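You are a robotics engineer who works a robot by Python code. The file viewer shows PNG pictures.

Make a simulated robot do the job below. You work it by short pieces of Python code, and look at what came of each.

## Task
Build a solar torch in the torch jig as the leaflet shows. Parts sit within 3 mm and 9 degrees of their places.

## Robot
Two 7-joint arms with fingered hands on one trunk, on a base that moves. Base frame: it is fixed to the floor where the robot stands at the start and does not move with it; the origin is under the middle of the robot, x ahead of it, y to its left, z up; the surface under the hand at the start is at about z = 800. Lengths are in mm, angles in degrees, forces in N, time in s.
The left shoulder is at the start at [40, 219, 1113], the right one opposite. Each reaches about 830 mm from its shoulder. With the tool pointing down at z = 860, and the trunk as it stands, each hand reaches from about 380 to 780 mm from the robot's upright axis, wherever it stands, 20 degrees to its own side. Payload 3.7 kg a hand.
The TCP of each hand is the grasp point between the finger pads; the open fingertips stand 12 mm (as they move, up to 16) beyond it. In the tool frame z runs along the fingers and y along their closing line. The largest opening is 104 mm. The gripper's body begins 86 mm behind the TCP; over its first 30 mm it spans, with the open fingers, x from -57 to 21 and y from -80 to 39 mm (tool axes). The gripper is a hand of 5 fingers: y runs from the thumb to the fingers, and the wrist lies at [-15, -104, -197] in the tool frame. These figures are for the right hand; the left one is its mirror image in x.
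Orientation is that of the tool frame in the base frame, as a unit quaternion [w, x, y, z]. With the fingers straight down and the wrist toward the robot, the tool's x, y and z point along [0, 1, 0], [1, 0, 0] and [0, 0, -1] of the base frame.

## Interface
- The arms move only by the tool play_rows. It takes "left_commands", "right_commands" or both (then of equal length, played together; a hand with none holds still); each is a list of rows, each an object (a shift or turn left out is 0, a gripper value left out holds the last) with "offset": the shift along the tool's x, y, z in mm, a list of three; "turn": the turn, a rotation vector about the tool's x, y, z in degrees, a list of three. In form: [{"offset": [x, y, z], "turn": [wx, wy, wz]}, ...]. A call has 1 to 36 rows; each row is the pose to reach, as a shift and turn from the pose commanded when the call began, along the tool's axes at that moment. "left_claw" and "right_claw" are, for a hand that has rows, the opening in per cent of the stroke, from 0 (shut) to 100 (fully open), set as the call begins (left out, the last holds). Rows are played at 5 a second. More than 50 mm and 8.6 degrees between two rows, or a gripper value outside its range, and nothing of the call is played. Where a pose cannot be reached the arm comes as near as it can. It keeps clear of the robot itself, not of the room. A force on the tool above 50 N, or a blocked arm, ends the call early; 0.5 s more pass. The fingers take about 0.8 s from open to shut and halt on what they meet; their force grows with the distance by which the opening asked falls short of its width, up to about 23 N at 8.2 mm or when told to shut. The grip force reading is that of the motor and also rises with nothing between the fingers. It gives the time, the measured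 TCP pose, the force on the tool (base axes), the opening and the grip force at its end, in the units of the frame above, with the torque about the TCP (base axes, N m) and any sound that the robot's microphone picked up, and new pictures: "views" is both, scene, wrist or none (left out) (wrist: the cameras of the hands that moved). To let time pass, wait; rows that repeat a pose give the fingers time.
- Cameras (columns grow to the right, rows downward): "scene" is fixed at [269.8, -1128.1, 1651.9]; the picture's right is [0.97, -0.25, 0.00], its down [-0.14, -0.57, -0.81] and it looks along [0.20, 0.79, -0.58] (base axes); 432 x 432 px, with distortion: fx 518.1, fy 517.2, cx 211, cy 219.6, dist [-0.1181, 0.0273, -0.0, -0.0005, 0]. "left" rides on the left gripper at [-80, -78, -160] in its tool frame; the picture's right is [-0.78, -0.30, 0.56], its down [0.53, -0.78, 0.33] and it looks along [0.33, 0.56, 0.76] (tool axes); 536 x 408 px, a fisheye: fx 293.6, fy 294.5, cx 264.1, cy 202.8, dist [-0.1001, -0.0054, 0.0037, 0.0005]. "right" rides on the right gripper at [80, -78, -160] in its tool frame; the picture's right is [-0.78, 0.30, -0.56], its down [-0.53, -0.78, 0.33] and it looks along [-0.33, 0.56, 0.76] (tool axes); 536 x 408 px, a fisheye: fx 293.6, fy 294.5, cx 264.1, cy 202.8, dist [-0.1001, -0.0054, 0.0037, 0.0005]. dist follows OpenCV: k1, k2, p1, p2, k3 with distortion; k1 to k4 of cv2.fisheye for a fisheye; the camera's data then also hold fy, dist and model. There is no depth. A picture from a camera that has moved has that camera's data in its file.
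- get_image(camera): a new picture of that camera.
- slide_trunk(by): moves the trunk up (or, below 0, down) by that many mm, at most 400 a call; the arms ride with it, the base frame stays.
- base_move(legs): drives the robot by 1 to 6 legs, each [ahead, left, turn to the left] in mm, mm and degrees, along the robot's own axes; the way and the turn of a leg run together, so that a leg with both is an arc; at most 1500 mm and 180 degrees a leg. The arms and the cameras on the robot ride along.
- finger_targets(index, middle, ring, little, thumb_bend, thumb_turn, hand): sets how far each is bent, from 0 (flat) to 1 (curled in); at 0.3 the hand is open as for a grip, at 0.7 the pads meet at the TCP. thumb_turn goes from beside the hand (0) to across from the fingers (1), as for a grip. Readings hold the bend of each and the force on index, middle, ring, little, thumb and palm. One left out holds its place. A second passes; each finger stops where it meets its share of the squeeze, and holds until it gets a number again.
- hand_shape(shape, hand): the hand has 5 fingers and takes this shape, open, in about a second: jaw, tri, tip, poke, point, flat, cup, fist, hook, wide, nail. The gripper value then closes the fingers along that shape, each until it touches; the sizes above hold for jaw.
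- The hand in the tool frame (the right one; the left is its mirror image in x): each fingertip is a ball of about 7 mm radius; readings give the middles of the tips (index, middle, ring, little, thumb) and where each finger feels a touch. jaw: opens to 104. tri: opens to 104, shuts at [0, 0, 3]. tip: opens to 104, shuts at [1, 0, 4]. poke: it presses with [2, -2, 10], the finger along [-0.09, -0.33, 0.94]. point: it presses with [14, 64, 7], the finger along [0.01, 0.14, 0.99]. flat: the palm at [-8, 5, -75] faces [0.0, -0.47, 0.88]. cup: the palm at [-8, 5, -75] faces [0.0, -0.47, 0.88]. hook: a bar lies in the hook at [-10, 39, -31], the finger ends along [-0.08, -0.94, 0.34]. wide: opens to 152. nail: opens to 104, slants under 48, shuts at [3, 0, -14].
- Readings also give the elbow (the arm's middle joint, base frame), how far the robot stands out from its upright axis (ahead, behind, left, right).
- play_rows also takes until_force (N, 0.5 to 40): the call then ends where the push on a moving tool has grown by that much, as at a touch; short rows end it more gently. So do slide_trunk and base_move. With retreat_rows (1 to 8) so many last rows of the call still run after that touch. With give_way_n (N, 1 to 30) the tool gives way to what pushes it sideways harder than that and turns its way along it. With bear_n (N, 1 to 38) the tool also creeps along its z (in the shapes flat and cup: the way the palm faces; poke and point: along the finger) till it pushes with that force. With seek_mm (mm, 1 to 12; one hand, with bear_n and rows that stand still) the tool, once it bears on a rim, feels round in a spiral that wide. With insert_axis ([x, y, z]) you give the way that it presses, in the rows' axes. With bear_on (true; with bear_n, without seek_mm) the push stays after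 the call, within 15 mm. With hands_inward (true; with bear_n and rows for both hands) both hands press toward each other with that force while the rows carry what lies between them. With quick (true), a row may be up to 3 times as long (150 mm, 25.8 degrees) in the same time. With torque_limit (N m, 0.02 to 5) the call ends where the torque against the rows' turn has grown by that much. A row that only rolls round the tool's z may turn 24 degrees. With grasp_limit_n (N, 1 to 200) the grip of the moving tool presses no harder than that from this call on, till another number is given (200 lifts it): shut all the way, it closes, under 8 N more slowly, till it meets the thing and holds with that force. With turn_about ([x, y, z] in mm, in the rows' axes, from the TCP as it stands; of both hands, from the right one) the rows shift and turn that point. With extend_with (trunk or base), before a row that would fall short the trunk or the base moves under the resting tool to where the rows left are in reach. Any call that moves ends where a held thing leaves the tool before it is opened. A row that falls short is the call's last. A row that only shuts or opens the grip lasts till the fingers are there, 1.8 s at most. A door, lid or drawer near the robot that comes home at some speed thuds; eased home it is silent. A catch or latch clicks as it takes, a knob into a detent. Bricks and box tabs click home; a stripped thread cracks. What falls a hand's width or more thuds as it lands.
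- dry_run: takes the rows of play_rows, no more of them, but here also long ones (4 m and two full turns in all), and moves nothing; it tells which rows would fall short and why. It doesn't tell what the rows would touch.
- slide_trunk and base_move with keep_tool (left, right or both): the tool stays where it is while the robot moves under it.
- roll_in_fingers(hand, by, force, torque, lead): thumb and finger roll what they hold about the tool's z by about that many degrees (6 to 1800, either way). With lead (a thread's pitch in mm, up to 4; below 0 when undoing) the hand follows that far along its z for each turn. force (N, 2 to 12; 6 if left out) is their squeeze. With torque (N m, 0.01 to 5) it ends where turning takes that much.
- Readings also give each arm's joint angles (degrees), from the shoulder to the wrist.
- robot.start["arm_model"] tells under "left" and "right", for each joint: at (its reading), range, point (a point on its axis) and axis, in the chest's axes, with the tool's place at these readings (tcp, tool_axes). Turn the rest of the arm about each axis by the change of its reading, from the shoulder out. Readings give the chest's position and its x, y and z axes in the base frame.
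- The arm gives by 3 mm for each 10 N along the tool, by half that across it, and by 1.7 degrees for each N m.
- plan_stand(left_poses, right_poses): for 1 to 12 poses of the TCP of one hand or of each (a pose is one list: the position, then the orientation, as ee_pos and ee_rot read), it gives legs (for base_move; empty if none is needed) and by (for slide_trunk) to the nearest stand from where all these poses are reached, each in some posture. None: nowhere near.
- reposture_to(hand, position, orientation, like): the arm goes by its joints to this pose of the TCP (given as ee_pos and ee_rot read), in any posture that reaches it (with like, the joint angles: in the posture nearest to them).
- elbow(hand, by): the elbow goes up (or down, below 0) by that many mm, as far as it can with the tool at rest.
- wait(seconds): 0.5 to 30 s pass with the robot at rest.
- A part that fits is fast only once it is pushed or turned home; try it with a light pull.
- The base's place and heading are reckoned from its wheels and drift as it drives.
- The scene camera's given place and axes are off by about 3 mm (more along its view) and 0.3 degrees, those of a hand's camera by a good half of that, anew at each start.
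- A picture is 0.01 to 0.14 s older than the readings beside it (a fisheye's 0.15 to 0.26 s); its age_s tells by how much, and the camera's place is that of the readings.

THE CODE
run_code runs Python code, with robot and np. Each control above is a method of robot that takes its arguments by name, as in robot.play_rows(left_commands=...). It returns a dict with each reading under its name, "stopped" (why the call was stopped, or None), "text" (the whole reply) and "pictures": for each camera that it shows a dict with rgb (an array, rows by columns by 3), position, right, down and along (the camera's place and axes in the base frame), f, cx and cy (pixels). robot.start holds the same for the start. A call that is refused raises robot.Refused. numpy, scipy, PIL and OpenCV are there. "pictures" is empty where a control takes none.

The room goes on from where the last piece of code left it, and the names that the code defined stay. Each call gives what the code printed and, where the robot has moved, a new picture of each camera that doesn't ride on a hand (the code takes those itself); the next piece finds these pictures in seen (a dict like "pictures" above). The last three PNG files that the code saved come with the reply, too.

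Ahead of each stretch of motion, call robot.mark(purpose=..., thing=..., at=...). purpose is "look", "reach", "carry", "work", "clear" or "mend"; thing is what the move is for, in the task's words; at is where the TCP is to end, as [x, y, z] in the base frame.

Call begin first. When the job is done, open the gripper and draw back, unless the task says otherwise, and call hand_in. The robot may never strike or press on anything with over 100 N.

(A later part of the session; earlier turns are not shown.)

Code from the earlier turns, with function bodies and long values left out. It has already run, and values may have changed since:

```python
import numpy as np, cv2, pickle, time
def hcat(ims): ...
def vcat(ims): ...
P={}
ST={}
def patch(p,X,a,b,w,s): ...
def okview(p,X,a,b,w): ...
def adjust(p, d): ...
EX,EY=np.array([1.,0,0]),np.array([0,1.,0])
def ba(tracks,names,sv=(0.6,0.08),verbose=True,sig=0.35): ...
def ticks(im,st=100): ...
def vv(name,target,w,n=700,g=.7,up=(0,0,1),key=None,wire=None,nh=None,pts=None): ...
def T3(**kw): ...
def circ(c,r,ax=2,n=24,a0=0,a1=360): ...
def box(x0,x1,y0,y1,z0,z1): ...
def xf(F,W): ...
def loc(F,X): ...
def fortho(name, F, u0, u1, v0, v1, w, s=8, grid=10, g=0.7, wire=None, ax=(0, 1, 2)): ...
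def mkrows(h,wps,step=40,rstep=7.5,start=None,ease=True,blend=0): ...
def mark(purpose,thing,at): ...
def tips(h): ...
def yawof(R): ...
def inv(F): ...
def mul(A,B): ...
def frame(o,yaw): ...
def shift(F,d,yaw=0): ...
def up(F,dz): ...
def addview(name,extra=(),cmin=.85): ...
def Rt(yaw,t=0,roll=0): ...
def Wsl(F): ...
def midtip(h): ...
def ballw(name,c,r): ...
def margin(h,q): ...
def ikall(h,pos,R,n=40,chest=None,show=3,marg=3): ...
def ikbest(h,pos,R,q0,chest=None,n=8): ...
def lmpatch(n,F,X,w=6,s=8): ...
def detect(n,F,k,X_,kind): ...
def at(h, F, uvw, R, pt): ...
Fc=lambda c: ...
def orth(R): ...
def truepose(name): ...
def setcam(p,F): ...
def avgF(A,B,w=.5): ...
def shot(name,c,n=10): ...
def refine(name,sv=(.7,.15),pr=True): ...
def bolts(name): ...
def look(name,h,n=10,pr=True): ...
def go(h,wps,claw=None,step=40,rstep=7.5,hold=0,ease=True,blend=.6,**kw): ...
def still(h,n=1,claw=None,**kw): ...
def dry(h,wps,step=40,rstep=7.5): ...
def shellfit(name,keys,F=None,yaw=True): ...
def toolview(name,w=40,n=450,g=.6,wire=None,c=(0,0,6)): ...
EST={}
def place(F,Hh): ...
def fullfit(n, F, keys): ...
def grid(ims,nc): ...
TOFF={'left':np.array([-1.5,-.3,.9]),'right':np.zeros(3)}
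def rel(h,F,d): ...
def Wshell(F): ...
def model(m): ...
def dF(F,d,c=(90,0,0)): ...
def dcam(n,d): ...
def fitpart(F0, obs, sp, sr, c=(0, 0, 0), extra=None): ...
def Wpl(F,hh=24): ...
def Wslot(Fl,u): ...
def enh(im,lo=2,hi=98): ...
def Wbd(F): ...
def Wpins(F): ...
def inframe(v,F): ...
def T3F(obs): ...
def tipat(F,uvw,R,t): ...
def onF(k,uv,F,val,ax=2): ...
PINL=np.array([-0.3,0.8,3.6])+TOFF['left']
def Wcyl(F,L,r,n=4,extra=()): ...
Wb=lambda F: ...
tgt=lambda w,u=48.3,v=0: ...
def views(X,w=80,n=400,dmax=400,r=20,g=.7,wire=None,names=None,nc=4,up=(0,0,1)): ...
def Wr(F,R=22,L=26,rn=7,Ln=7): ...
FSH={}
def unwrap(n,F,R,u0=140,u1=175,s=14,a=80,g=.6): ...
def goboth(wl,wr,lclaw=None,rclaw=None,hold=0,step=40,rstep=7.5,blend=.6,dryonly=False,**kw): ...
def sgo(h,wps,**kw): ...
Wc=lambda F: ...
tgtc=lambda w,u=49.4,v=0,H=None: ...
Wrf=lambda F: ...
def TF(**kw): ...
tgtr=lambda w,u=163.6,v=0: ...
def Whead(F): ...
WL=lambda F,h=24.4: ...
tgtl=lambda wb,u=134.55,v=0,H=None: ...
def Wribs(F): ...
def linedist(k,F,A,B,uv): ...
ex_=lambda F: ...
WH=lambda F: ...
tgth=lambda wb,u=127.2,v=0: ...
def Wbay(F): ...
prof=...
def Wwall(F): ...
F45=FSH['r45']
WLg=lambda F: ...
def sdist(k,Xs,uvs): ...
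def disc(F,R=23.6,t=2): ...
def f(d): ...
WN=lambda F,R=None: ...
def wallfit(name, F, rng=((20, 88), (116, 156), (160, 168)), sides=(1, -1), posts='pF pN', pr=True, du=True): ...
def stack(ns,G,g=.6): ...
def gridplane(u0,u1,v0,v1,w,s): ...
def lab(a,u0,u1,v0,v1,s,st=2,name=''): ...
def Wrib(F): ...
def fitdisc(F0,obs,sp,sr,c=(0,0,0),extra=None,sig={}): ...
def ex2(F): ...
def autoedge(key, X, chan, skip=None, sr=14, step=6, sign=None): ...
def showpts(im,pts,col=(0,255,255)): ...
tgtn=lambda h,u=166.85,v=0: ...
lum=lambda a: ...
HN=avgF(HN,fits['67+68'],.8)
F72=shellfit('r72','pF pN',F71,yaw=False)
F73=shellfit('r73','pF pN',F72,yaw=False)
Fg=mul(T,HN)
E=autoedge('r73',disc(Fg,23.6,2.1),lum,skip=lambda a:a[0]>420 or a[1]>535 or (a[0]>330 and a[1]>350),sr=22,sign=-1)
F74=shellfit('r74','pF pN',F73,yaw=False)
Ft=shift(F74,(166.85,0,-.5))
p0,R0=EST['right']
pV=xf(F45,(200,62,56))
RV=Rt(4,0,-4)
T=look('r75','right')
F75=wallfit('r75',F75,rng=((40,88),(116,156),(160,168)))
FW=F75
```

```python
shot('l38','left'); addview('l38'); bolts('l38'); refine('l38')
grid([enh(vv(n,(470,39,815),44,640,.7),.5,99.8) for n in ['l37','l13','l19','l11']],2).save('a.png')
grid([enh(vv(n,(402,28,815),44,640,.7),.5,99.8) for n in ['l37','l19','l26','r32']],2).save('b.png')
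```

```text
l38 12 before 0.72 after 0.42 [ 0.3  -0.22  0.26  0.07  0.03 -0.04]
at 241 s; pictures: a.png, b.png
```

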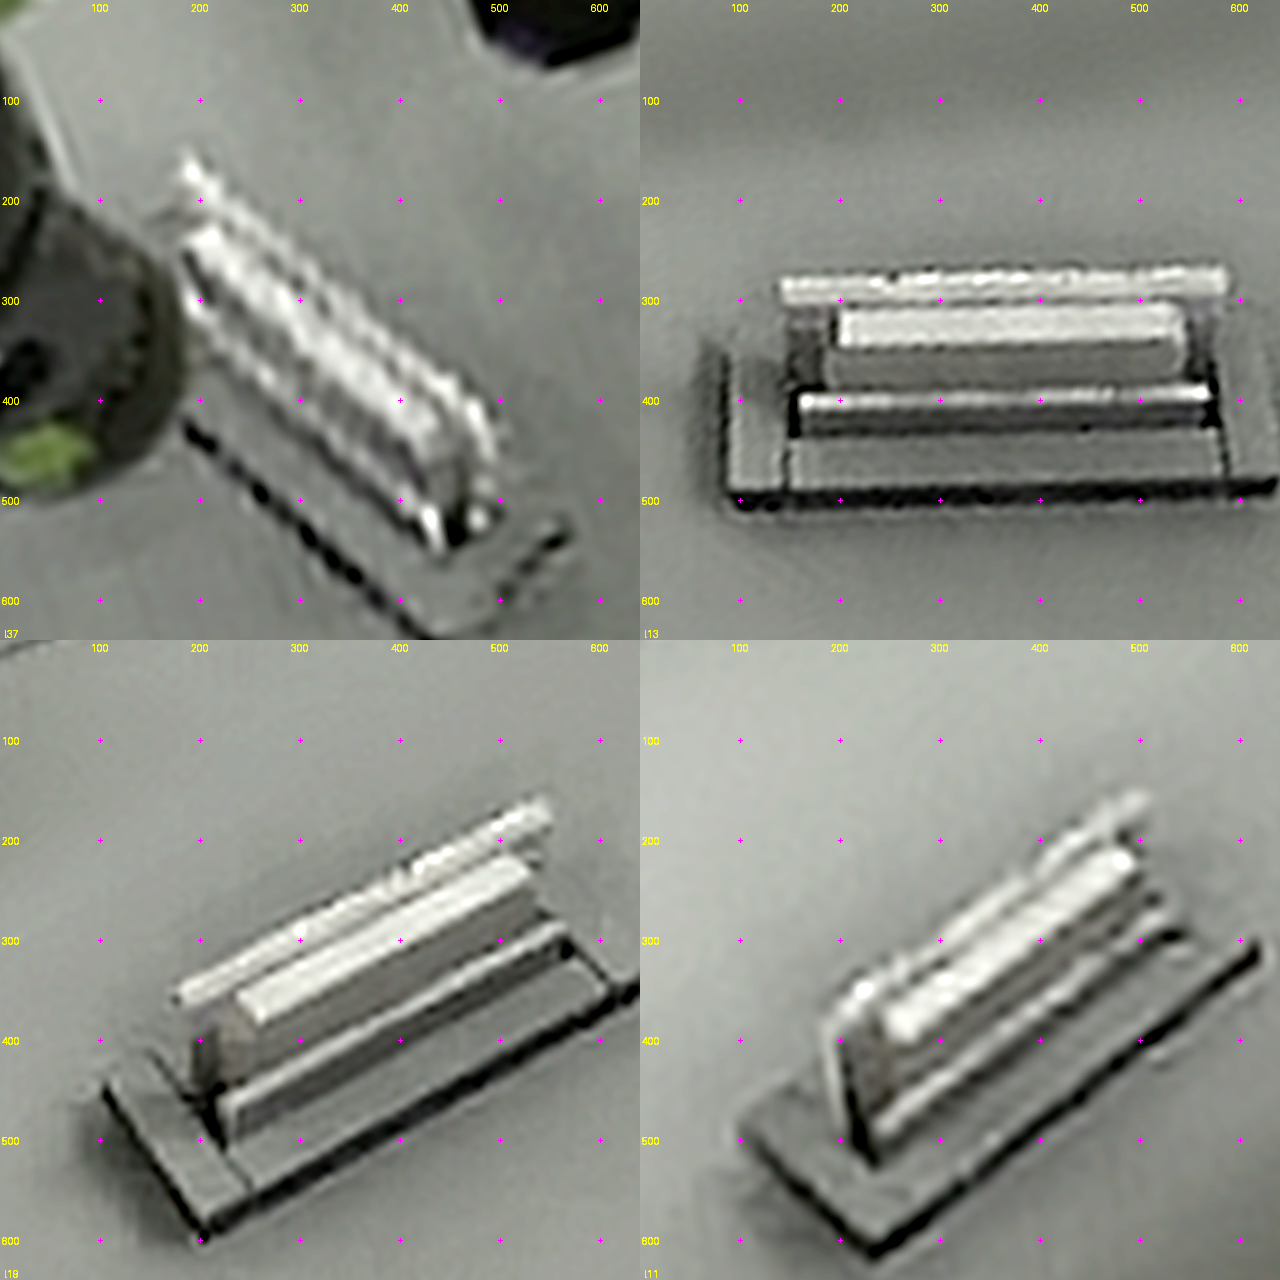

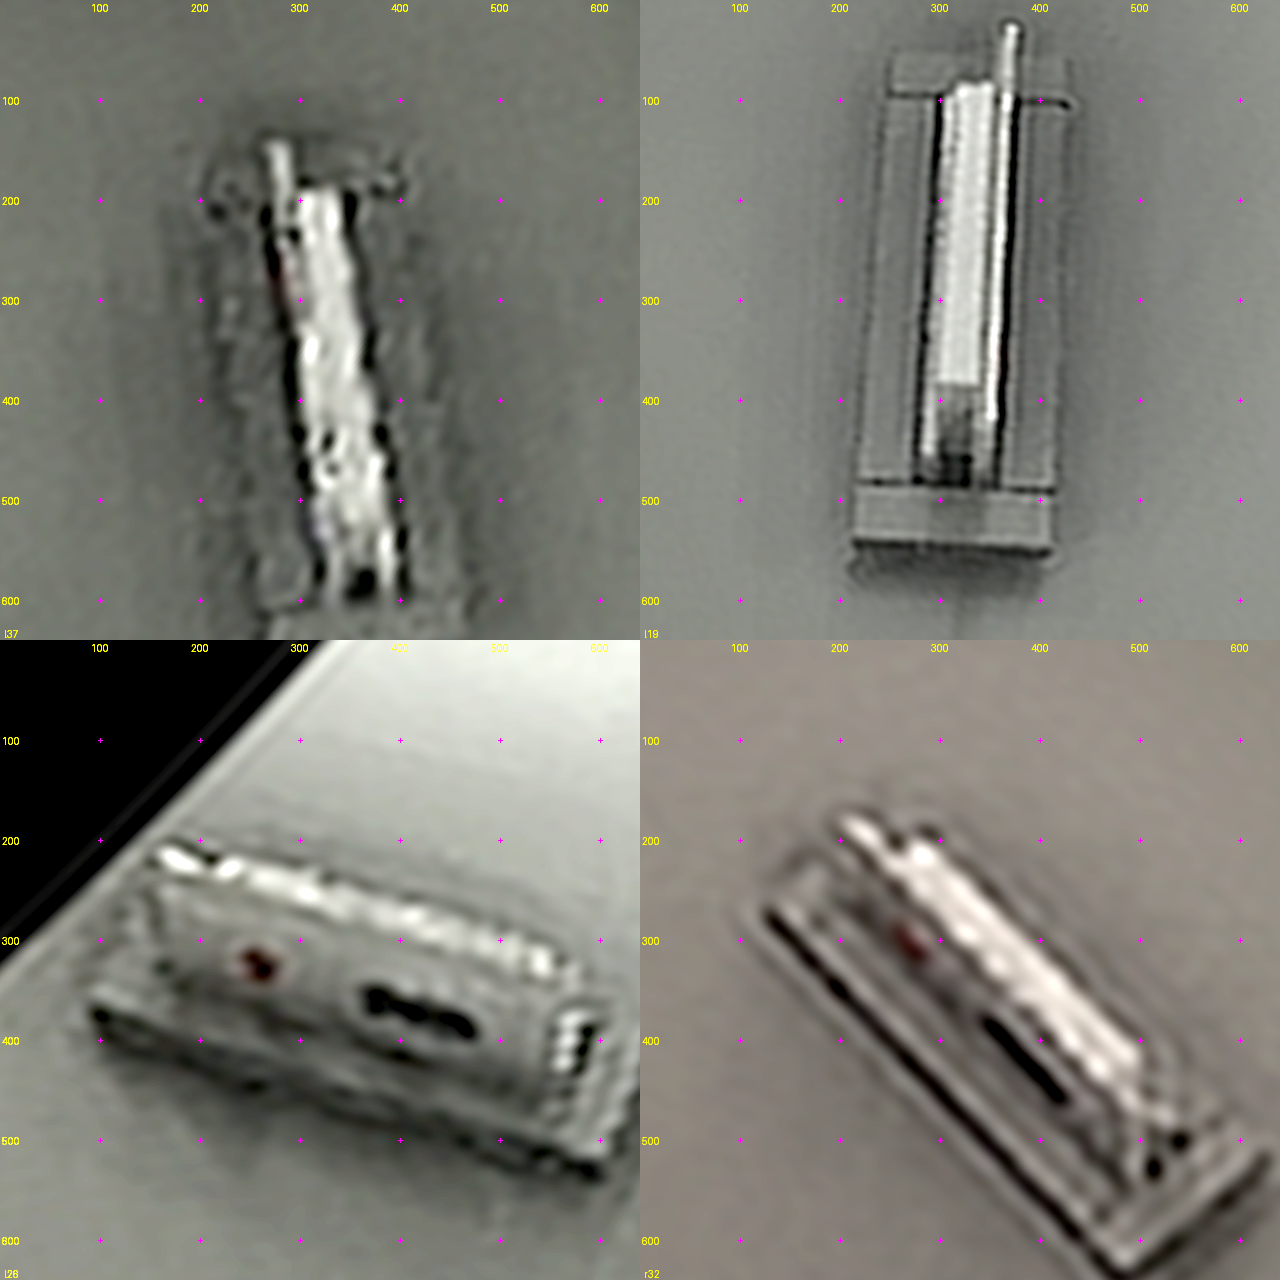

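```python
for n in ['l37','l13','l19','l11']: vv(n,(470,39,815),44,640,.7,key=n+'f')
pts={'of_in_L':((141,303),(184,368)),'of_out_L':((141,278),(174,350)),'of_in_R':((586,292),(553,180)),'of_out_R':((586,268),(541,158)),'core_in_L':((199,347),(260,383)),'core_in_R':((542,338),(534,237)),'core_out_L':((199,310),(236,352)),'if_L':((160,408),(230,470)),'if_R':((568,399),(567,293))}
Xs={k:T3(l13f=a,l19f=b) for k,(a,b) in pts.items()}
c=(Xs['core_in_L'][0]+Xs['core_in_R'][0])/2; d=Xs['of_in_R'][0]-Xs['of_in_L'][0]; yw=np.degrees(np.arctan2(d[1],d[0])); print(c,yw)
Fi=frame((c[0],c[1],806.7),-79.7)
for k,(X,e) in Xs.items(): print(k,loc(Fi,X),e)
ims=[]
for n in ['l14b','l35','l28','r49','r68','r43']:
    if n not in FSH: FSH[n]=shellfit(n,'pF pN',FW,yaw=False)
    s=1 if n[0]=='l' or n=='r43' else -1
    ims.append(enh(fortho(n,FSH[n],84,122,-14,6,18.6*s,s=16,grid=2,g=.55,ax=(0,2,1)),1,99))
    ims.append(enh(fortho(n,FSH[n],84,122,-14,6,-20.5*s,s=16,grid=2,g=.55,ax=(0,2,1)),1,99))
grid(ims,2).save('a.png')
```

```text
[465.92  34.89 819.49] -79.97728559614893
of_in_L [-15.07   2.6   14.18] [1.03, 1.06]
of_out_L [-15.05   3.98  14.77] [3.44, 3.52]
of_in_R [14.11  2.46 14.53] [2.94, 2.82]
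of_out_R [14.16  3.96 15.23] [1.83, 1.75]
core_in_L [-11.27  -0.43  13.34] [2.28, 2.31]
core_in_R [11.27  0.43 12.25] [2.11, 2.03]
core_out_L [-11.31   2.45  13.34] [1.62, 1.65]
if_L [-14.27  -1.17   6.49] [2.62, 2.68]
if_R [13.5  -1.14  6.34] [4.72, 4.55]
l14b shell at [-2.46 -2.17 -1.72] yaw -0.41 {'pF': [-1.0, -2.2], 'pN': [-0.2, -2.1]}
r49 shell at [-0.51 -1.06 -1.72] yaw -0.41 {'pF': [0.1, 0.1], 'pN': [-0.1, -0.1]}
r68 shell at [-0.52 -1.56 -1.72] yaw -0.41 {'pF': [-0.1, 0.1], 'pN': [0.1, -0.1]}
r43 shell at [-0.39 -0.62 -1.72] yaw -0.41 {'pF': [-0.1, 0.1], 'pN': [0.1, -0.1]}
at 241 s; pictures: a.png
```

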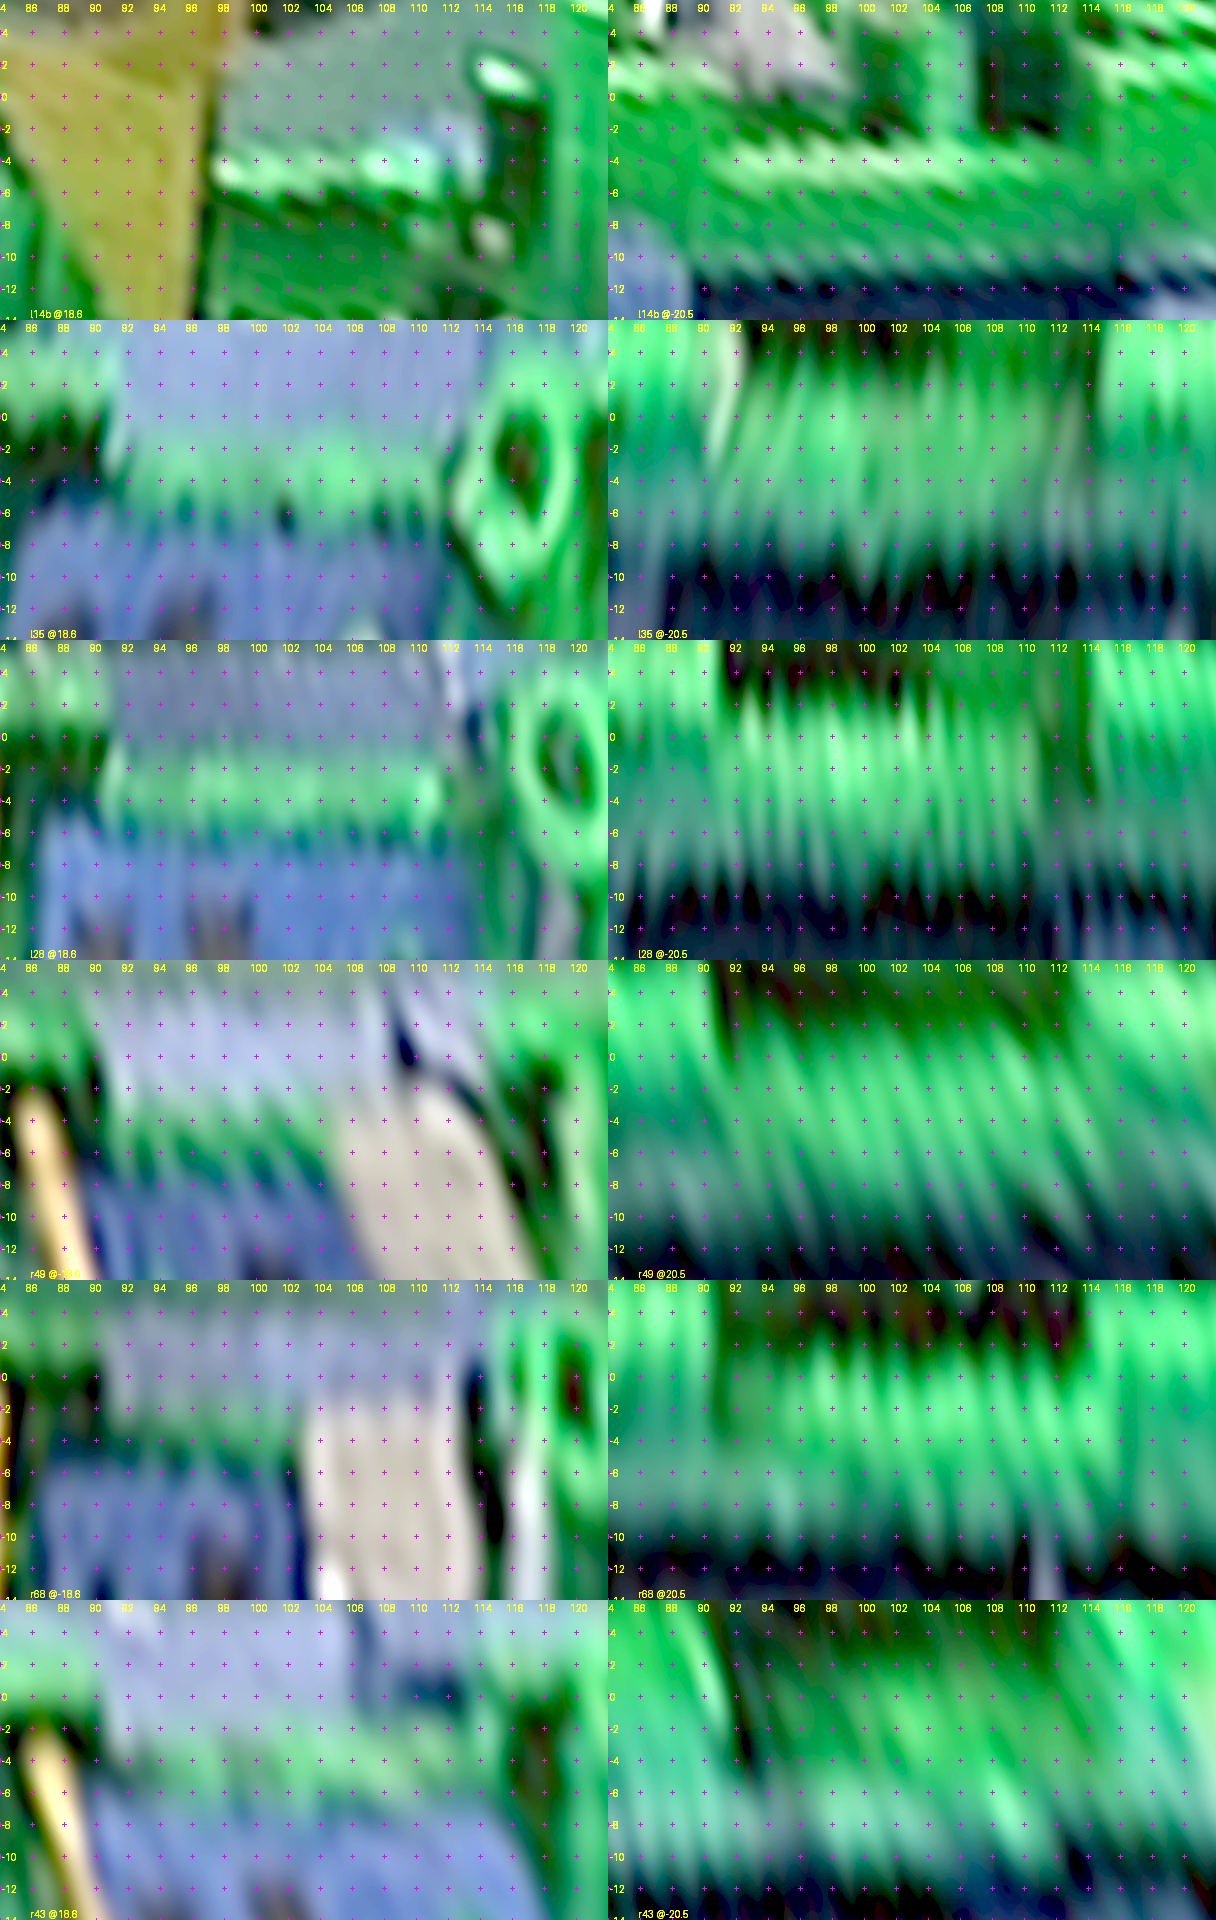

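```python
L=[k for k in P if okview(P[k],np.array([720,-175,820.]),EX,EY,60) and np.linalg.norm(P[k]['position']-[720,-175,820])<330]
print([(k,np.round(P[k]['position']).tolist()) for k in L])
vcat([vv(n,(720,-178,820),210,1300,.8,nh=480,up=(1,0,0)) for n in ['r53','r19','l33','r1'] ]).save('a.png')
```

```text
[('r2', [576.0, -237.0, 1050.0]), ('r2b', [576.0, -237.0, 1051.0]), ('r6', [600.0, -56.0, 1021.0]), ('l27', [522.0, -39.0, 1042.0]), ('r19', [583.0, -197.0, 958.0]), ('r21', [584.0, -200.0, 958.0]), ('l33', [538.0, -143.0, 1012.0]), ('r34', [520.0, -212.0, 1039.0]), ('l34', [538.0, -142.0, 989.0]), ('r35', [519.0, -212.0, 1039.0]), ('r36', [519.0, -203.0, 1006.0]), ('r37', [519.0, -204.0, 989.0]), ('r38', [515.0, -177.0, 999.0]), ('r39', [508.0, -190.0, 986.0]), ('r40', [508.0, -188.0, 986.0]), ('r41', [508.0, -189.0, 986.0]), ('r42', [509.0, -188.0, 1018.0]), ('r59', [525.0, -243.0, 998.0]), ('r60', [527.0, -241.0, 990.0]), ('r61', [527.0, -241.0, 990.0]), ('r62', [527.0, -238.0, 1011.0]), ('r63', [527.0, -238.0, 1011.0])]
at 241 s; pictures: a.png
```

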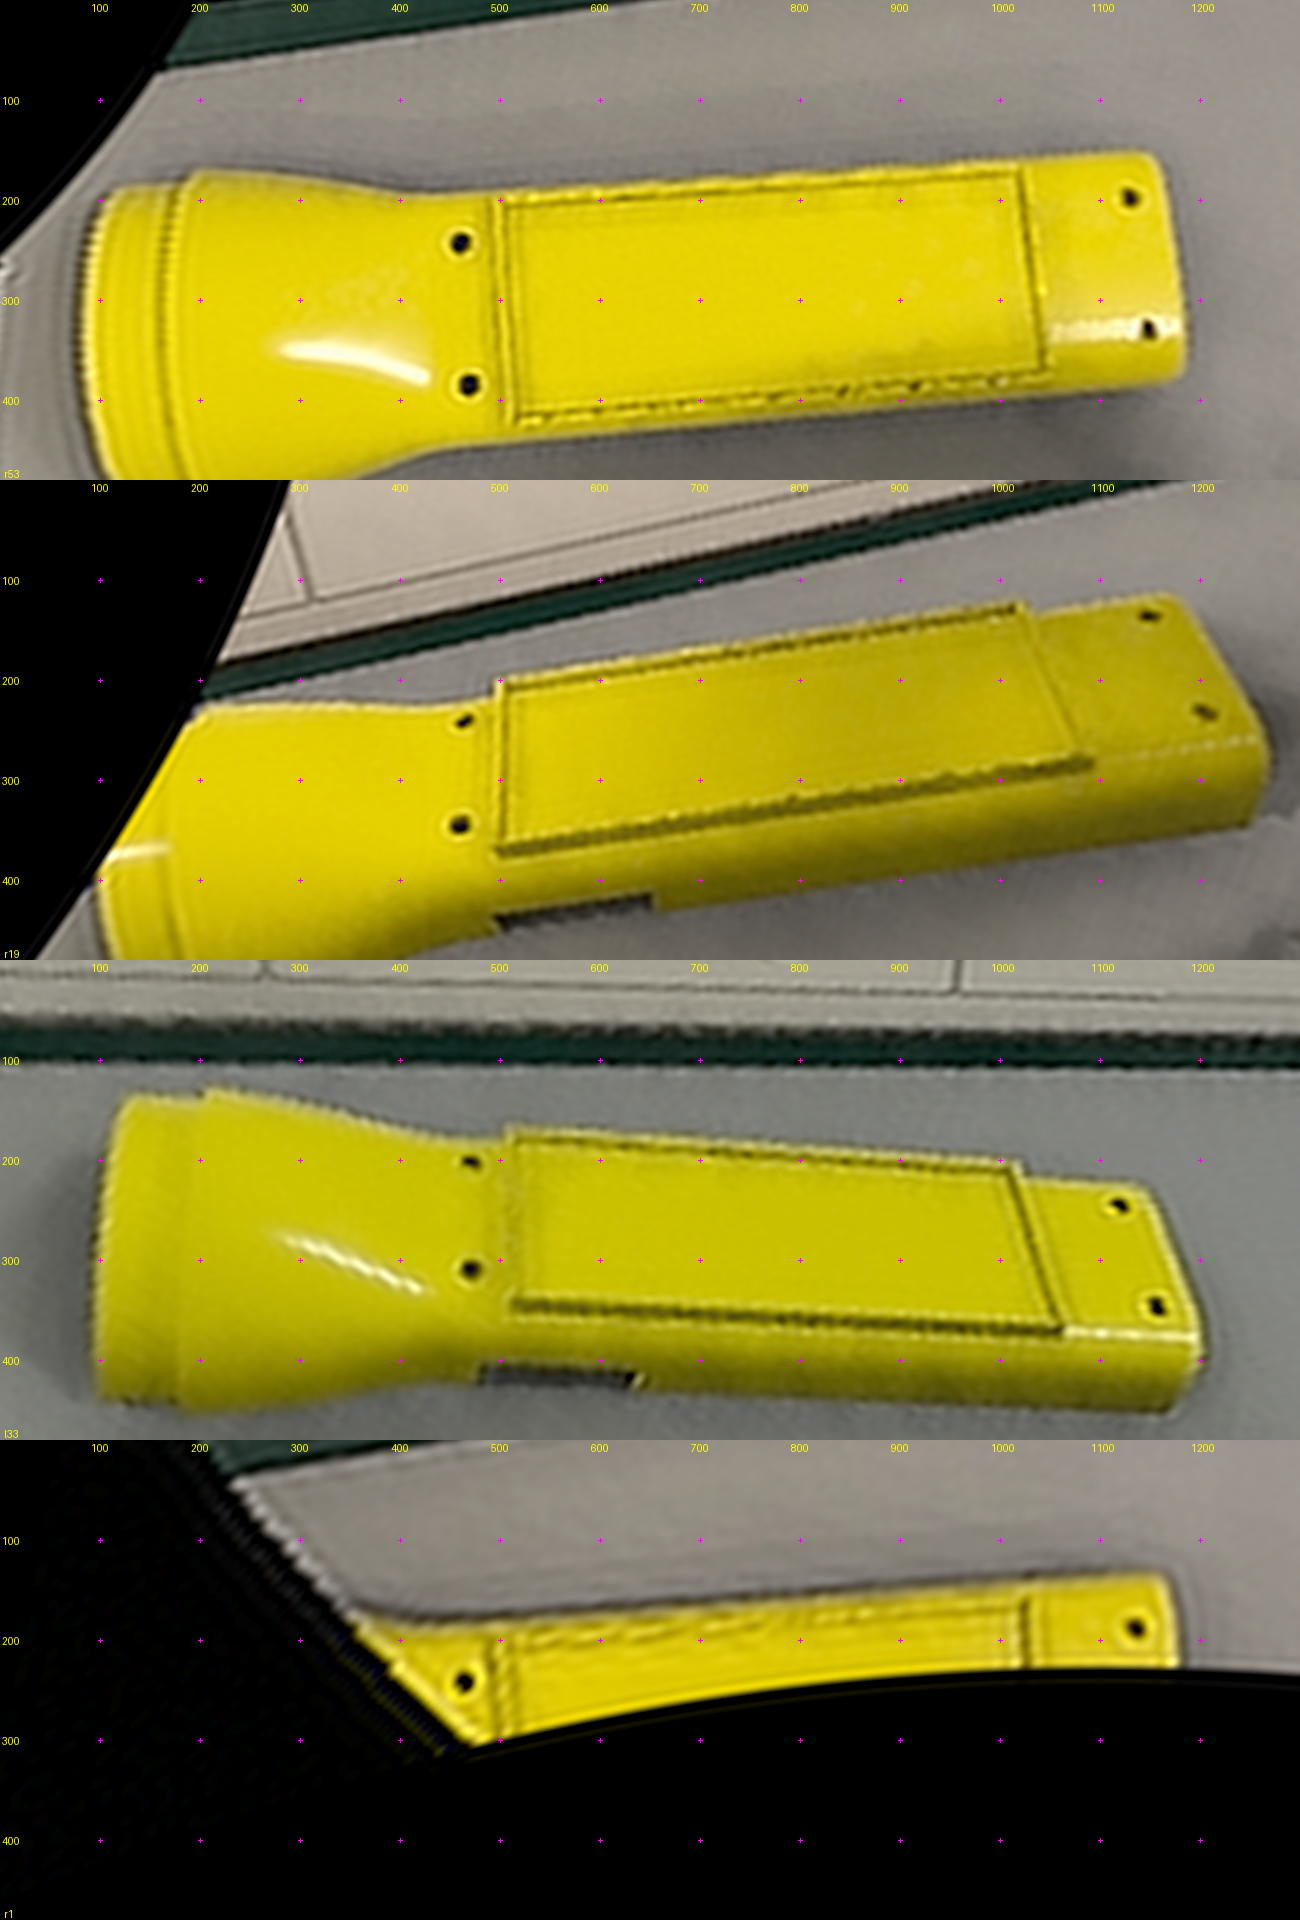

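```python
Hs={'hF':T3(r53=(461,242),r19=(464,241),l33=(472,202),r1=(465,241)),'hN':T3(r53=(469,385),r19=(461,345),l33=(472,309)),
'tF':T3(r53=(1131,198),r19=(1150,135),l33=(1119,245),r1=(1136,188)),'tN':T3(r53=(1149,329),r19=(1205,231),l33=(1157,346))}
for k in Hs: print(k,Hs[k])
hm=(Hs['hF'][0]+Hs['hN'][0])/2; tm=(Hs['tF'][0]+Hs['tN'][0])/2; d=hm-tm; print(np.linalg.norm(d))
yw=np.degrees(np.arctan2(d[1],d[0])); m=(hm+tm)/2
FY=shift(frame((m[0],m[1],806.7),yw),(-62.25,0,0)); print(FY,yw)
for k in Hs: print(k,loc(FY,Hs[k][0]))
for nm,ob in {'fr_head_far':dict(r53=(494,196),r19=(497,200),l33=(507,168)),'fr_tail_near':dict(r53=(1050,373),r19=(1092,277),l33=(1063,362)),'notch_tail':dict(r19=(654,412),l33=(637,412)),'notch_tail_bot':dict(r19=(655,432),l33=(636,430))}.items():
    X,e=T3(**ob); print(nm,loc(FY,X),e)
def WY(F):
    W=[np.c_[prof[:,0],s*(prof[:,1]+.95),0*prof[:,0]] for s in(1,-1)]+[np.array([(0,-20.5,0),(0,20.5,0)]),circ((158.5,0,0),28,0,24,0,180),circ((169.6,0,0),26.2,0,24,0,180)]+[circ((u,v,16.8),1.7) for u in(7.1,117.4) for v in(11,-11)]
    return xf(F,W)
vcat([vv(n,xf(FY,(85,0,10)),200,1300,.8,nh=520,up=(1,0,0),wire=WY(FY)) for n in ['r53','r19','l33'] ]).save('a.png')
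```

```text
hF (array([ 719.21, -148.47,  824.35]), [4.92, 0.89, 2.58, 3.93])
hN (array([ 696.61, -150.35,  825.25]), [3.11, 2.69, 0.64])
tF (array([ 728.  , -257.88,  824.34]), [2.64, 1.0, 1.21, 3.12])
tN (array([ 705.78, -259.4 ,  825.04]), [1.06, 0.42, 1.39])
109.59586521821394
(array([ 717.5 , -266.07,  806.7 ]), array([[-0.08, -1.  ,  0.  ],
       [ 1.  , -0.08,  0.  ],
       [ 0.  ,  0.  ,  1.  ]])) 94.70071466607598
hF [117.06 -11.34  17.65]
hN [117.04  11.34  18.55]
tF [  7.3  -11.14  17.64]
tN [ 7.6  11.14 18.34]
fr_head_far [111.44 -17.19  20.  ] [2.93, 2.09, 1.34]
fr_tail_near [25.86 16.9  19.51] [1.08, 3.22, 3.47]
notch_tail [90.33 18.64  5.11] [1.14, 1.11]
notch_tail_bot [90.56 21.52  4.22] [0.46, 0.45]
at 241 s; pictures: a.png
```

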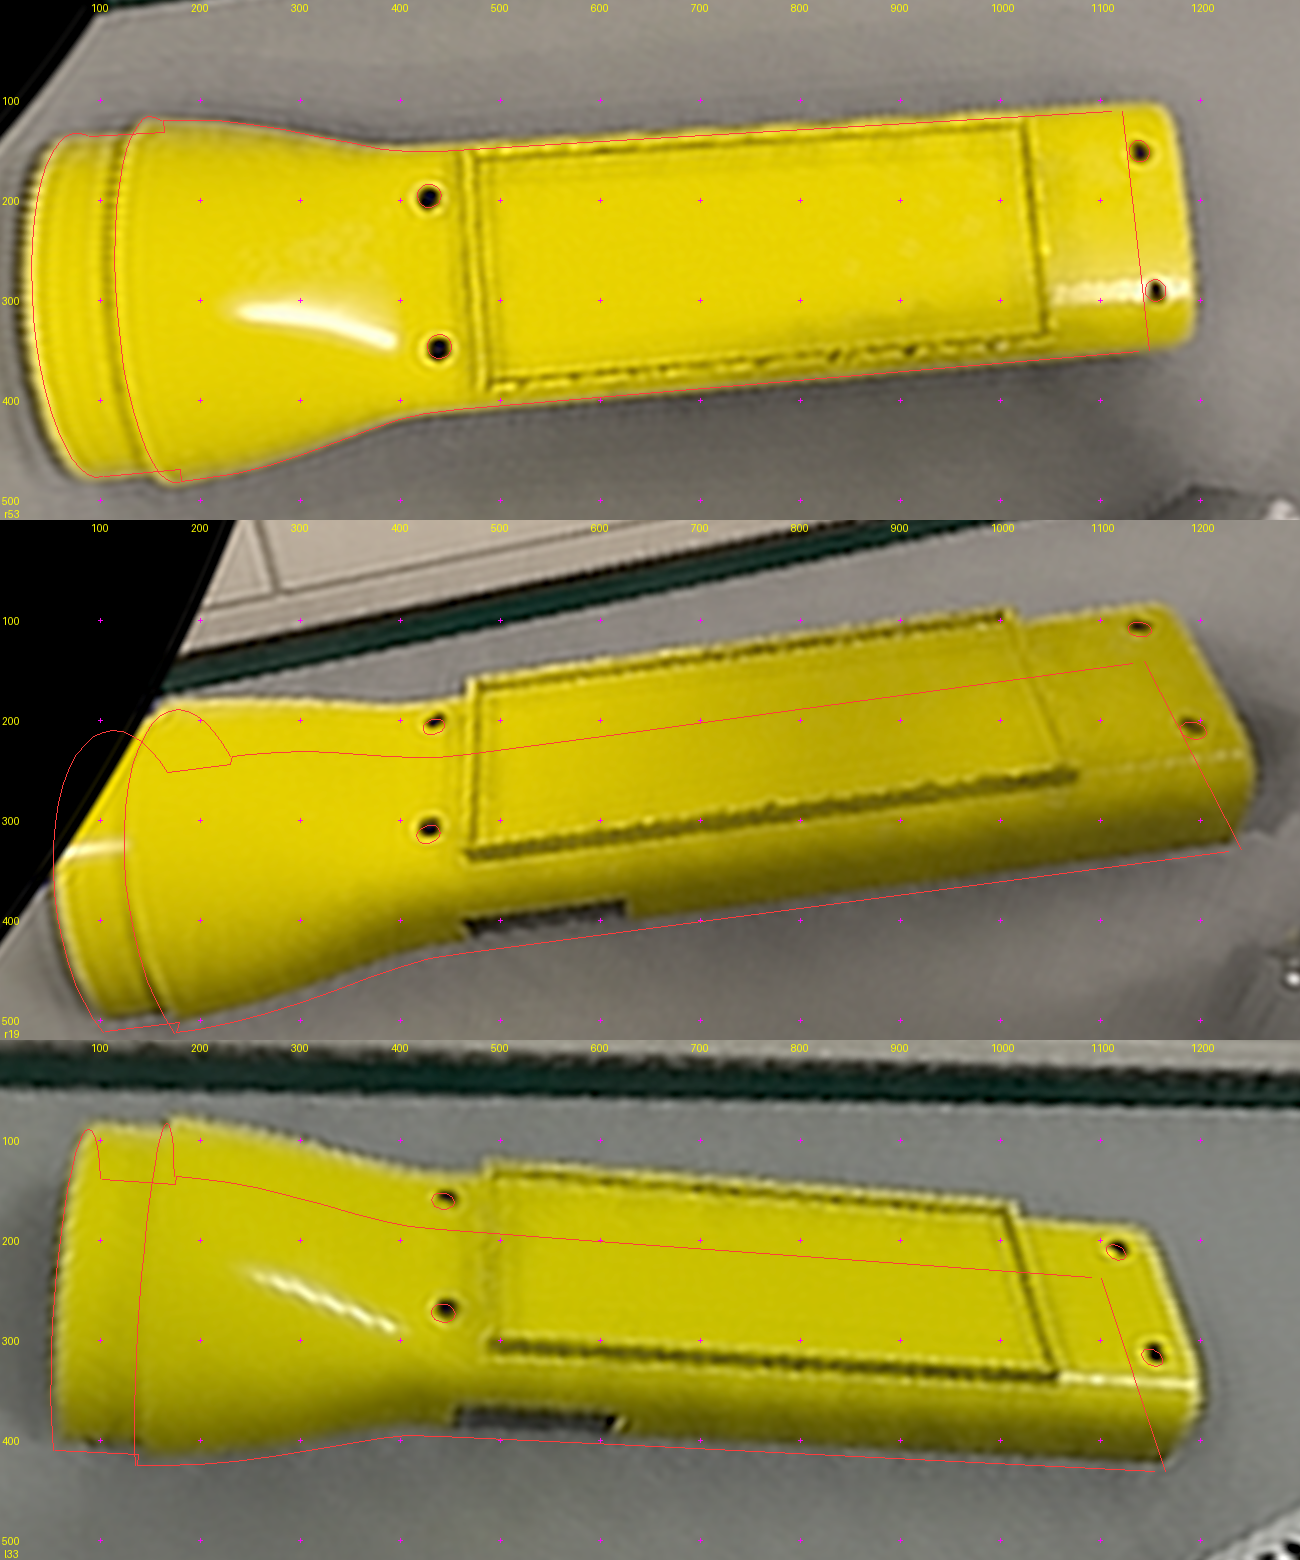

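```python
FY=frame((717.5,-266.07,809.5),94.7)
FI=shift(frame((465.92,34.89,813.95),-79.7),(-.3,1.25,0))
def WI(F,s=1):
    return xf(F,box(-11.25,11.25,-1.3,1.3,5.5,5.5)+box(-14.6,14.6,s*1.3,s*2.7,-7.25,7.25)+box(-13.9,13.9,-s*2.4,-s*1.3,-.85,-.85))
RI=Rt(10.3,7,0); pI=xf(FI,(4.0,.7,3.8))-RI@PINL
pY=xf(FY,(72,0,8))
mark('reach','plain side insert',pI)
r=goboth([(pI+[0,0,9],RI,12)],[(pY+[-60,-25,75],Rt(4.7)),(pY+[-8,0,58],Rt(4.7))],lclaw=16,hold=1)
T=look('l39','left'); look('r76','right')
tp=xf(T,np.array(ST['left_fingertips'])[[0,4]]+TOFF['left']); print(loc(FI,tp))
enh(vv('l39',xf(FI,(0,0,4)),52,900,.7,wire=WI(FI)+[ballw('l39',c,7) for c in tp]),.5,99.8).save('a.png')
```

```text
7 every row is in reach
[242.8] stop=None pos=[465.9, 33.0, 830.3] F=[0.2, 0.9, -0.4] T=[-0.05, -0.01, 0.0] gap=15.8 gf=0.1 ff=[0.1, 0.0, 0.0, 0.1, 0.0, 0.1]
    left joints allow a turn about the tool's z of: [80.0, -280.0] | right joints allow a turn about the tool's z of: [60.0, -10.0]
[242.8] stop=None pos=[703.9, -193.3, 876.0] F=[0.4, -0.7, 0.1] T=[0.02, 0.04, 0.02] gap=18.5 gf=0.1 ff=[0.0, 0.0, 0.1, 0.1, 0.1, 0.0]
    left joints allow a turn about the tool's z of: [80.0, -280.0] | right joints allow a turn about the tool's z of: [60.0, -10.0]
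l39 17 before 0.78 after 0.13 [ 0.15  0.54  0.47  0.18  0.01 -0.1 ]
  true [467.37  33.51 830.33] bias [1.47 0.51 0.03] yaw 10.5 bolts 2
r76 92 before 0.98 after 0.17 [-0.61 -1.26  0.13  0.04 -0.02 -0.05]
  true [ 702.85 -194.72  875.57] bias [-1.05 -1.42 -0.43] yaw 4.6 bolts 0
[[  3.57  15.26  13.64]
 [  4.06 -16.15  10.17]]
at 243 s; pictures: scene, a.png
```

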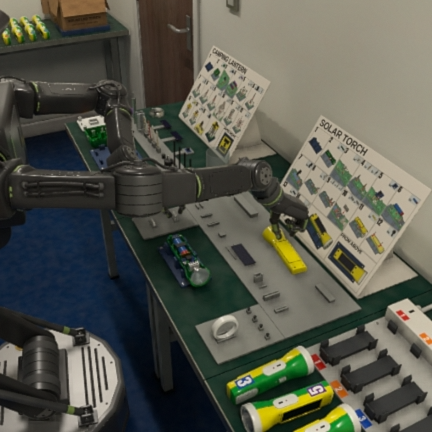

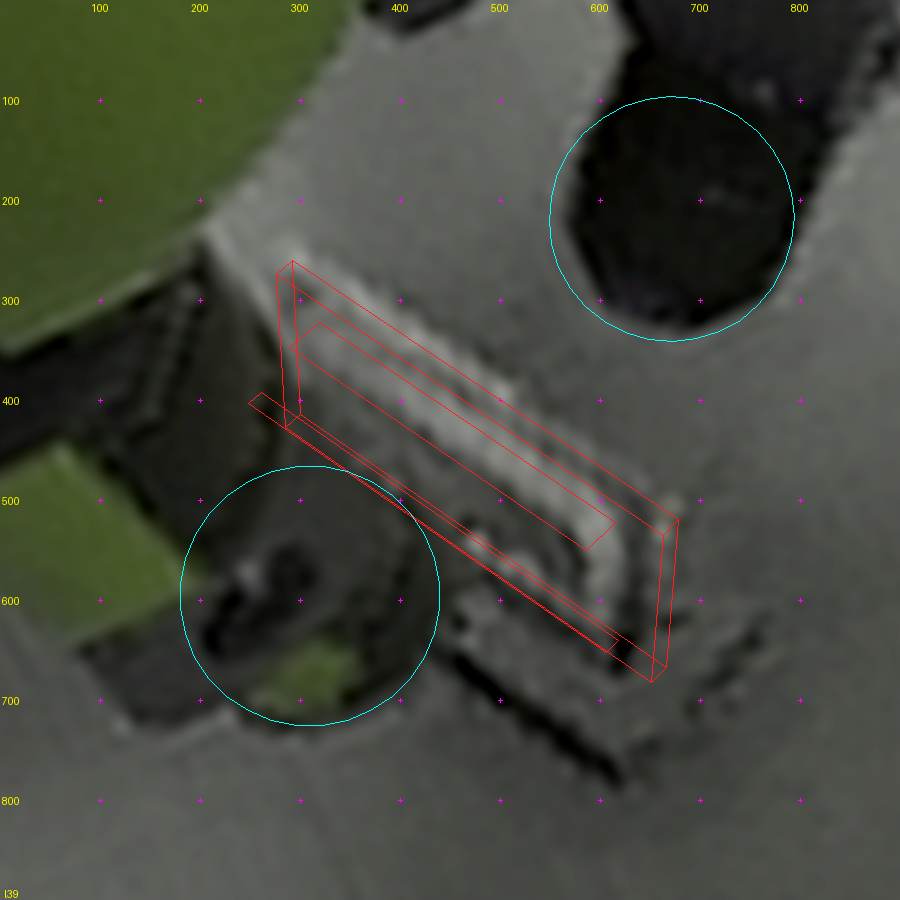

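```python
FI=shift(FI,(0,.6,.1))
pI=xf(FI,(4.0,.7,3.5))-RI@PINL
go('left',[(pI,RI,5)],until_force=3)
r=still('left',2,claw=0,grasp_limit_n=5)
T=look('l40','left')
tp=xf(T,np.array(ST['left_fingertips'])[[0,4]]+TOFF['left']); print(loc(FI,tp))
HI=mul(inv(T),FI)
enh(vv('l40',xf(FI,(0,0,2)),46,900,.6,wire=WI(FI)),.5,99.8).save('a.png')
```

```text
[243.7] stop=None pos=[467.6, 32.8, 822.3] F=[-0.1, -0.2, -0.4] T=[-0.04, 0.01, 0.0] gap=15.8 gf=0.2 ff=[0.0, 0.0, 0.0, 0.1, 0.1, 0.0]
    left joints allow a turn about the tool's z of: [80.0, -280.0]
[245.0] stop=None pos=[467.9, 32.9, 822.5] F=[0.7, 0.9, -0.2] T=[0.02, 0.02, 0.02] gap=0.0 gf=4.9 ff=[5.3, 0.1, 0.0, 0.1, 4.6, 0.0]
    left joints allow a turn about the tool's z of: [80.0, -280.0]
   tips [-1.1, 5.4, 3.8] [0.3, -8.5, 3.0] touch [[-0.8, 0.8, 4.7], None, None, None, [0.7, -3.5, 2.4]] meanF [0.11, -0.07, 0.12]
l40 16 before 0.62 after 0.16 [ 0.43 -0.2  -0.33 -0.01 -0.02 -0.08]
  true [467.35  33.49 822.4 ] bias [-0.55  0.59 -0.1 ] yaw 10.5 bolts 2
[[ 4.53  4.96  4.33]
 [ 3.17 -8.94  3.4 ]]
at 245 s; pictures: scene, a.png
```

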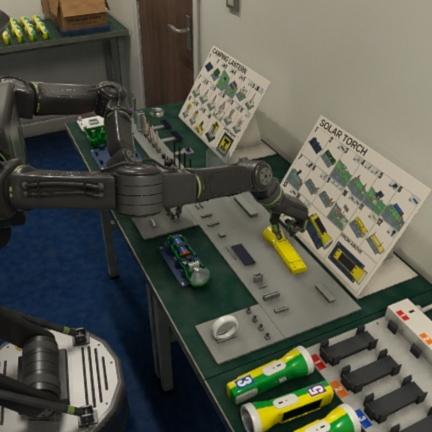

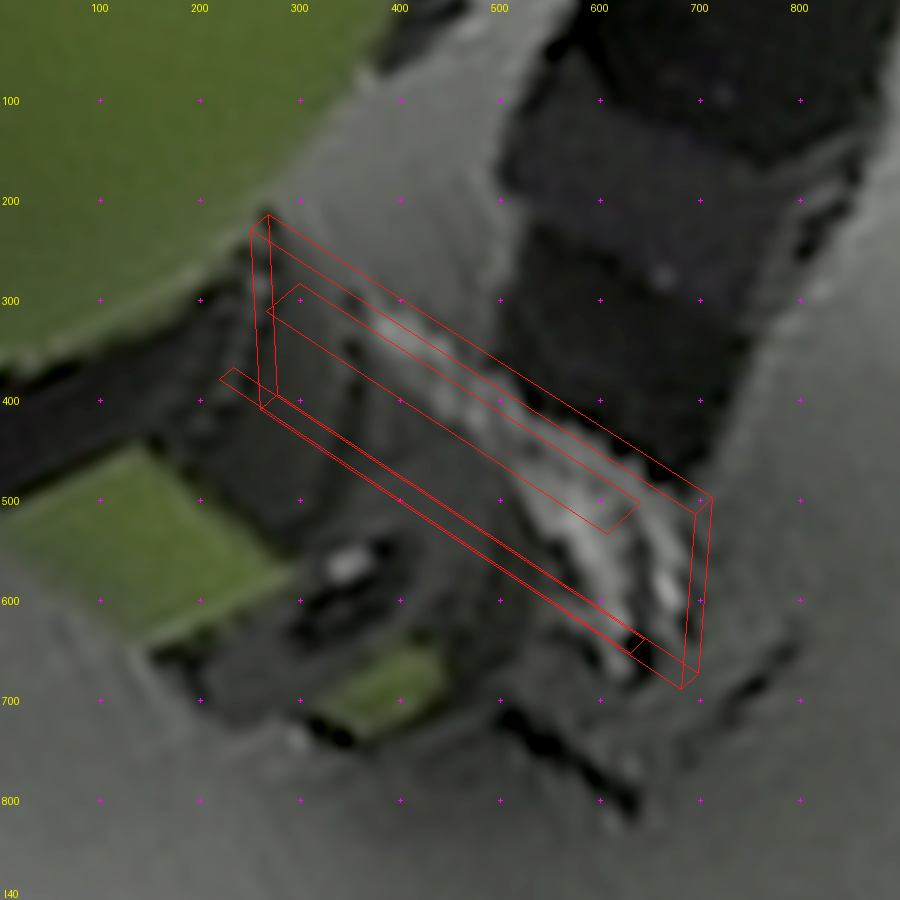

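```python
p0,R0=EST['left']
mark('carry','plain side insert',xf(FW,(107,20,12)))
go('left',[(p0+[0,0,4],R0,4),(p0+[0,-2,20],R0,10)],hold=1)
T=look('l41','left')
print(ST['left_fingertips'][0],ST['left_fingertips'][4],ST['left_touch'])
HI=mul(inv(truepose('l40')),shift(FI,(0,-2.6,0)))
Fh=mul(T,HI)
hcat([enh(vv('l41',xf(Fh,(2,0,1)),40,750,.6,wire=w),.5,99.8) for w in (WI(Fh),None)]).save('a.png')
```

```text
[246.3] stop=None pos=[467.5, 30.7, 840.5] F=[0.2, 0.0, -0.1] T=[0.01, 0.02, -0.02] gap=0.0 gf=4.8 ff=[4.8, 0.1, 0.1, 0.0, 5.0, 0.0]
    left joints allow a turn about the tool's z of: [80.0, -280.0]
l41 21 before 0.75 after 0.16 [ 0.29 -0.24  0.28  0.05  0.02  0.15]
  true [467.1   31.25 840.95] bias [-0.4   0.55  0.45] yaw 10.0 bolts 2
[-1.1, 5.2, 4.0] [0.3, -8.5, 3.0] [[-0.5, 0.4, 4.5], None, None, None, [-0.4, -3.2, 2.6]]
at 246 s; pictures: scene, a.png
```

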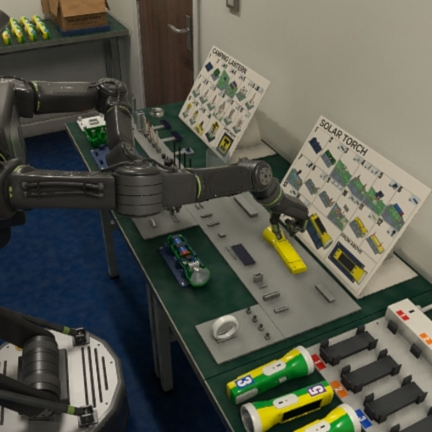

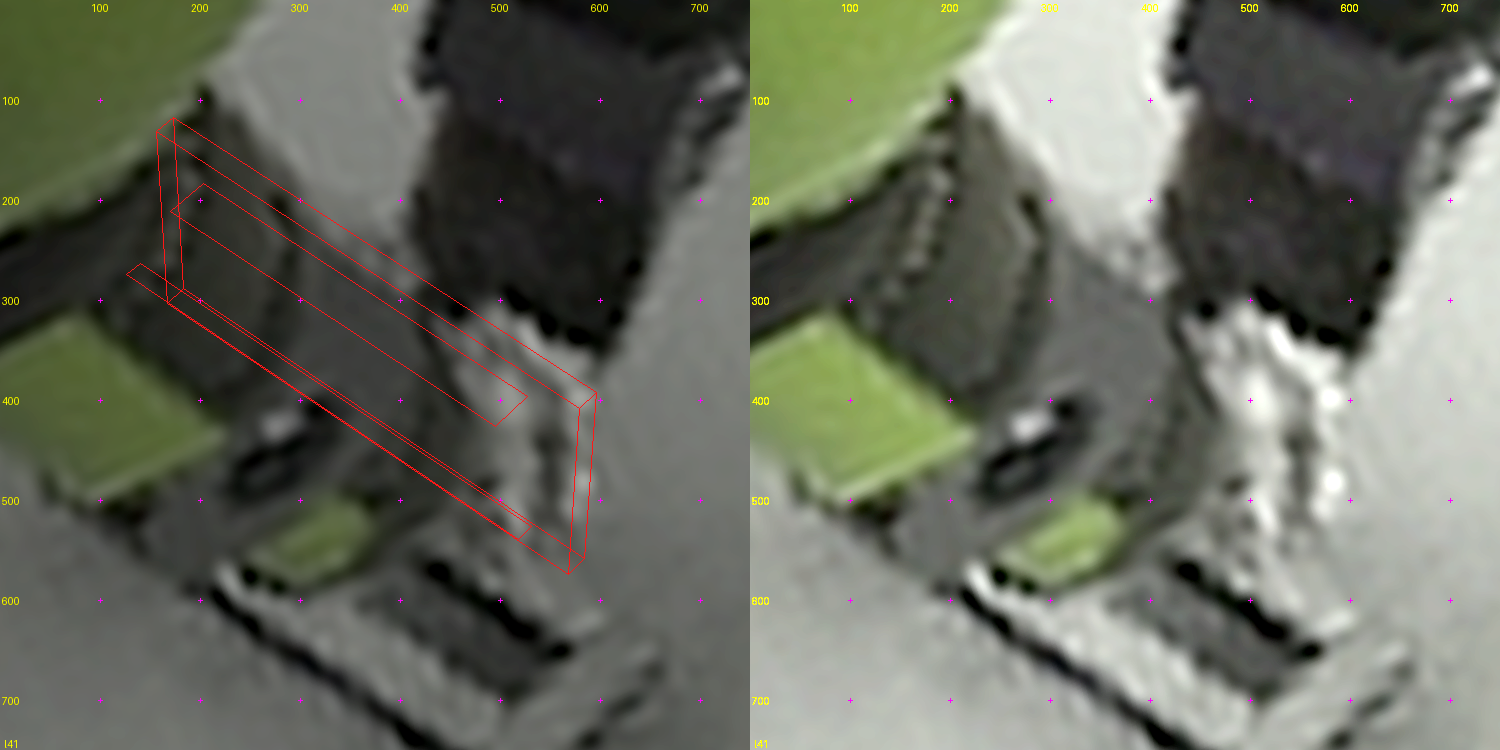

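```python
HI=mul(inv(T),shift(Fh,(-.2,.5,.3)))
tgti=lambda w,u=102.75,v=19.55:place(shift(FW,(u,v,w)),HI)
pH,RH=tgti(15); p0,R0=EST['left']
sgo('left',[(p0+[2,-30,42],RH),(pH+[0,22,20],RH),(pH+[0,0,10],RH,22),(pH,RH,12)],hold=1,blend=.4)
T=look('l42','left')
F42=shellfit('l42','pF pN',FW,yaw=False); F42=wallfit('l42',F42,rng=((40,88),(116,156),(160,168)))
Fh=mul(T,HI); print(loc(F42,Fh[0]))
def Wnotch(F,s): return [(xf(F,w),(255,255,0)) for w in box(80,90.8,s*18.6,s*20.5,0,0)+box(114.7,120,s*18.6,s*20.5,0,0)+box(90.8,114.7,s*18.6,s*20.5,-5.5,-5.5)]
hcat([vv('l42',xf(F42,(108,15,8)),60,750,.6,wire=WI(Fh)+Wnotch(F42,1)+Wshell(F42)[:2]),enh(vv('l42',xf(Fh,(8,0,1)),30,750,.6),.5,99.8)]).save('a.png')
```

```text
9 rows: every row is in reach
left fingertips at the last pose, as now bent (base frame): [[487.0, -193.0, 862.0], [470.0, -186.0, 922.0], [463.0, -171.0, 928.0], [460.0, -159.0, 933.0], [473.0, -194.0, 862.0]]
[248.4] stop=None pos=[480.7, -194.2, 866.0] F=[-0.3, -1.0, -0.1] T=[0.0, 0.0, -0.01] gap=0.0 gf=4.4 ff=[4.8, 0.0, 0.0, 0.0, 4.8, 0.0]
    left joints allow a turn about the tool's z of: [80.0, 0.0]
l42 67 before 1.52 after 0.20 [ 1.18  0.31 -1.38 -0.14  0.04  0.03]
  true [ 480.49 -192.21  867.27] bias [-0.21  1.99  1.27] yaw 10.0 bolts 2
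l42 shell at [-0.26 -0.12 -1.72] yaw -0.41 {'pF': [0.1, 0.1], 'pN': [-0.1, -0.1]}
l42 29 shell [-0.09 -0.06 -1.72] yaw -0.26 rms 0.14
[102.21  19.98  16.63]
at 248 s; pictures: scene, a.png
```

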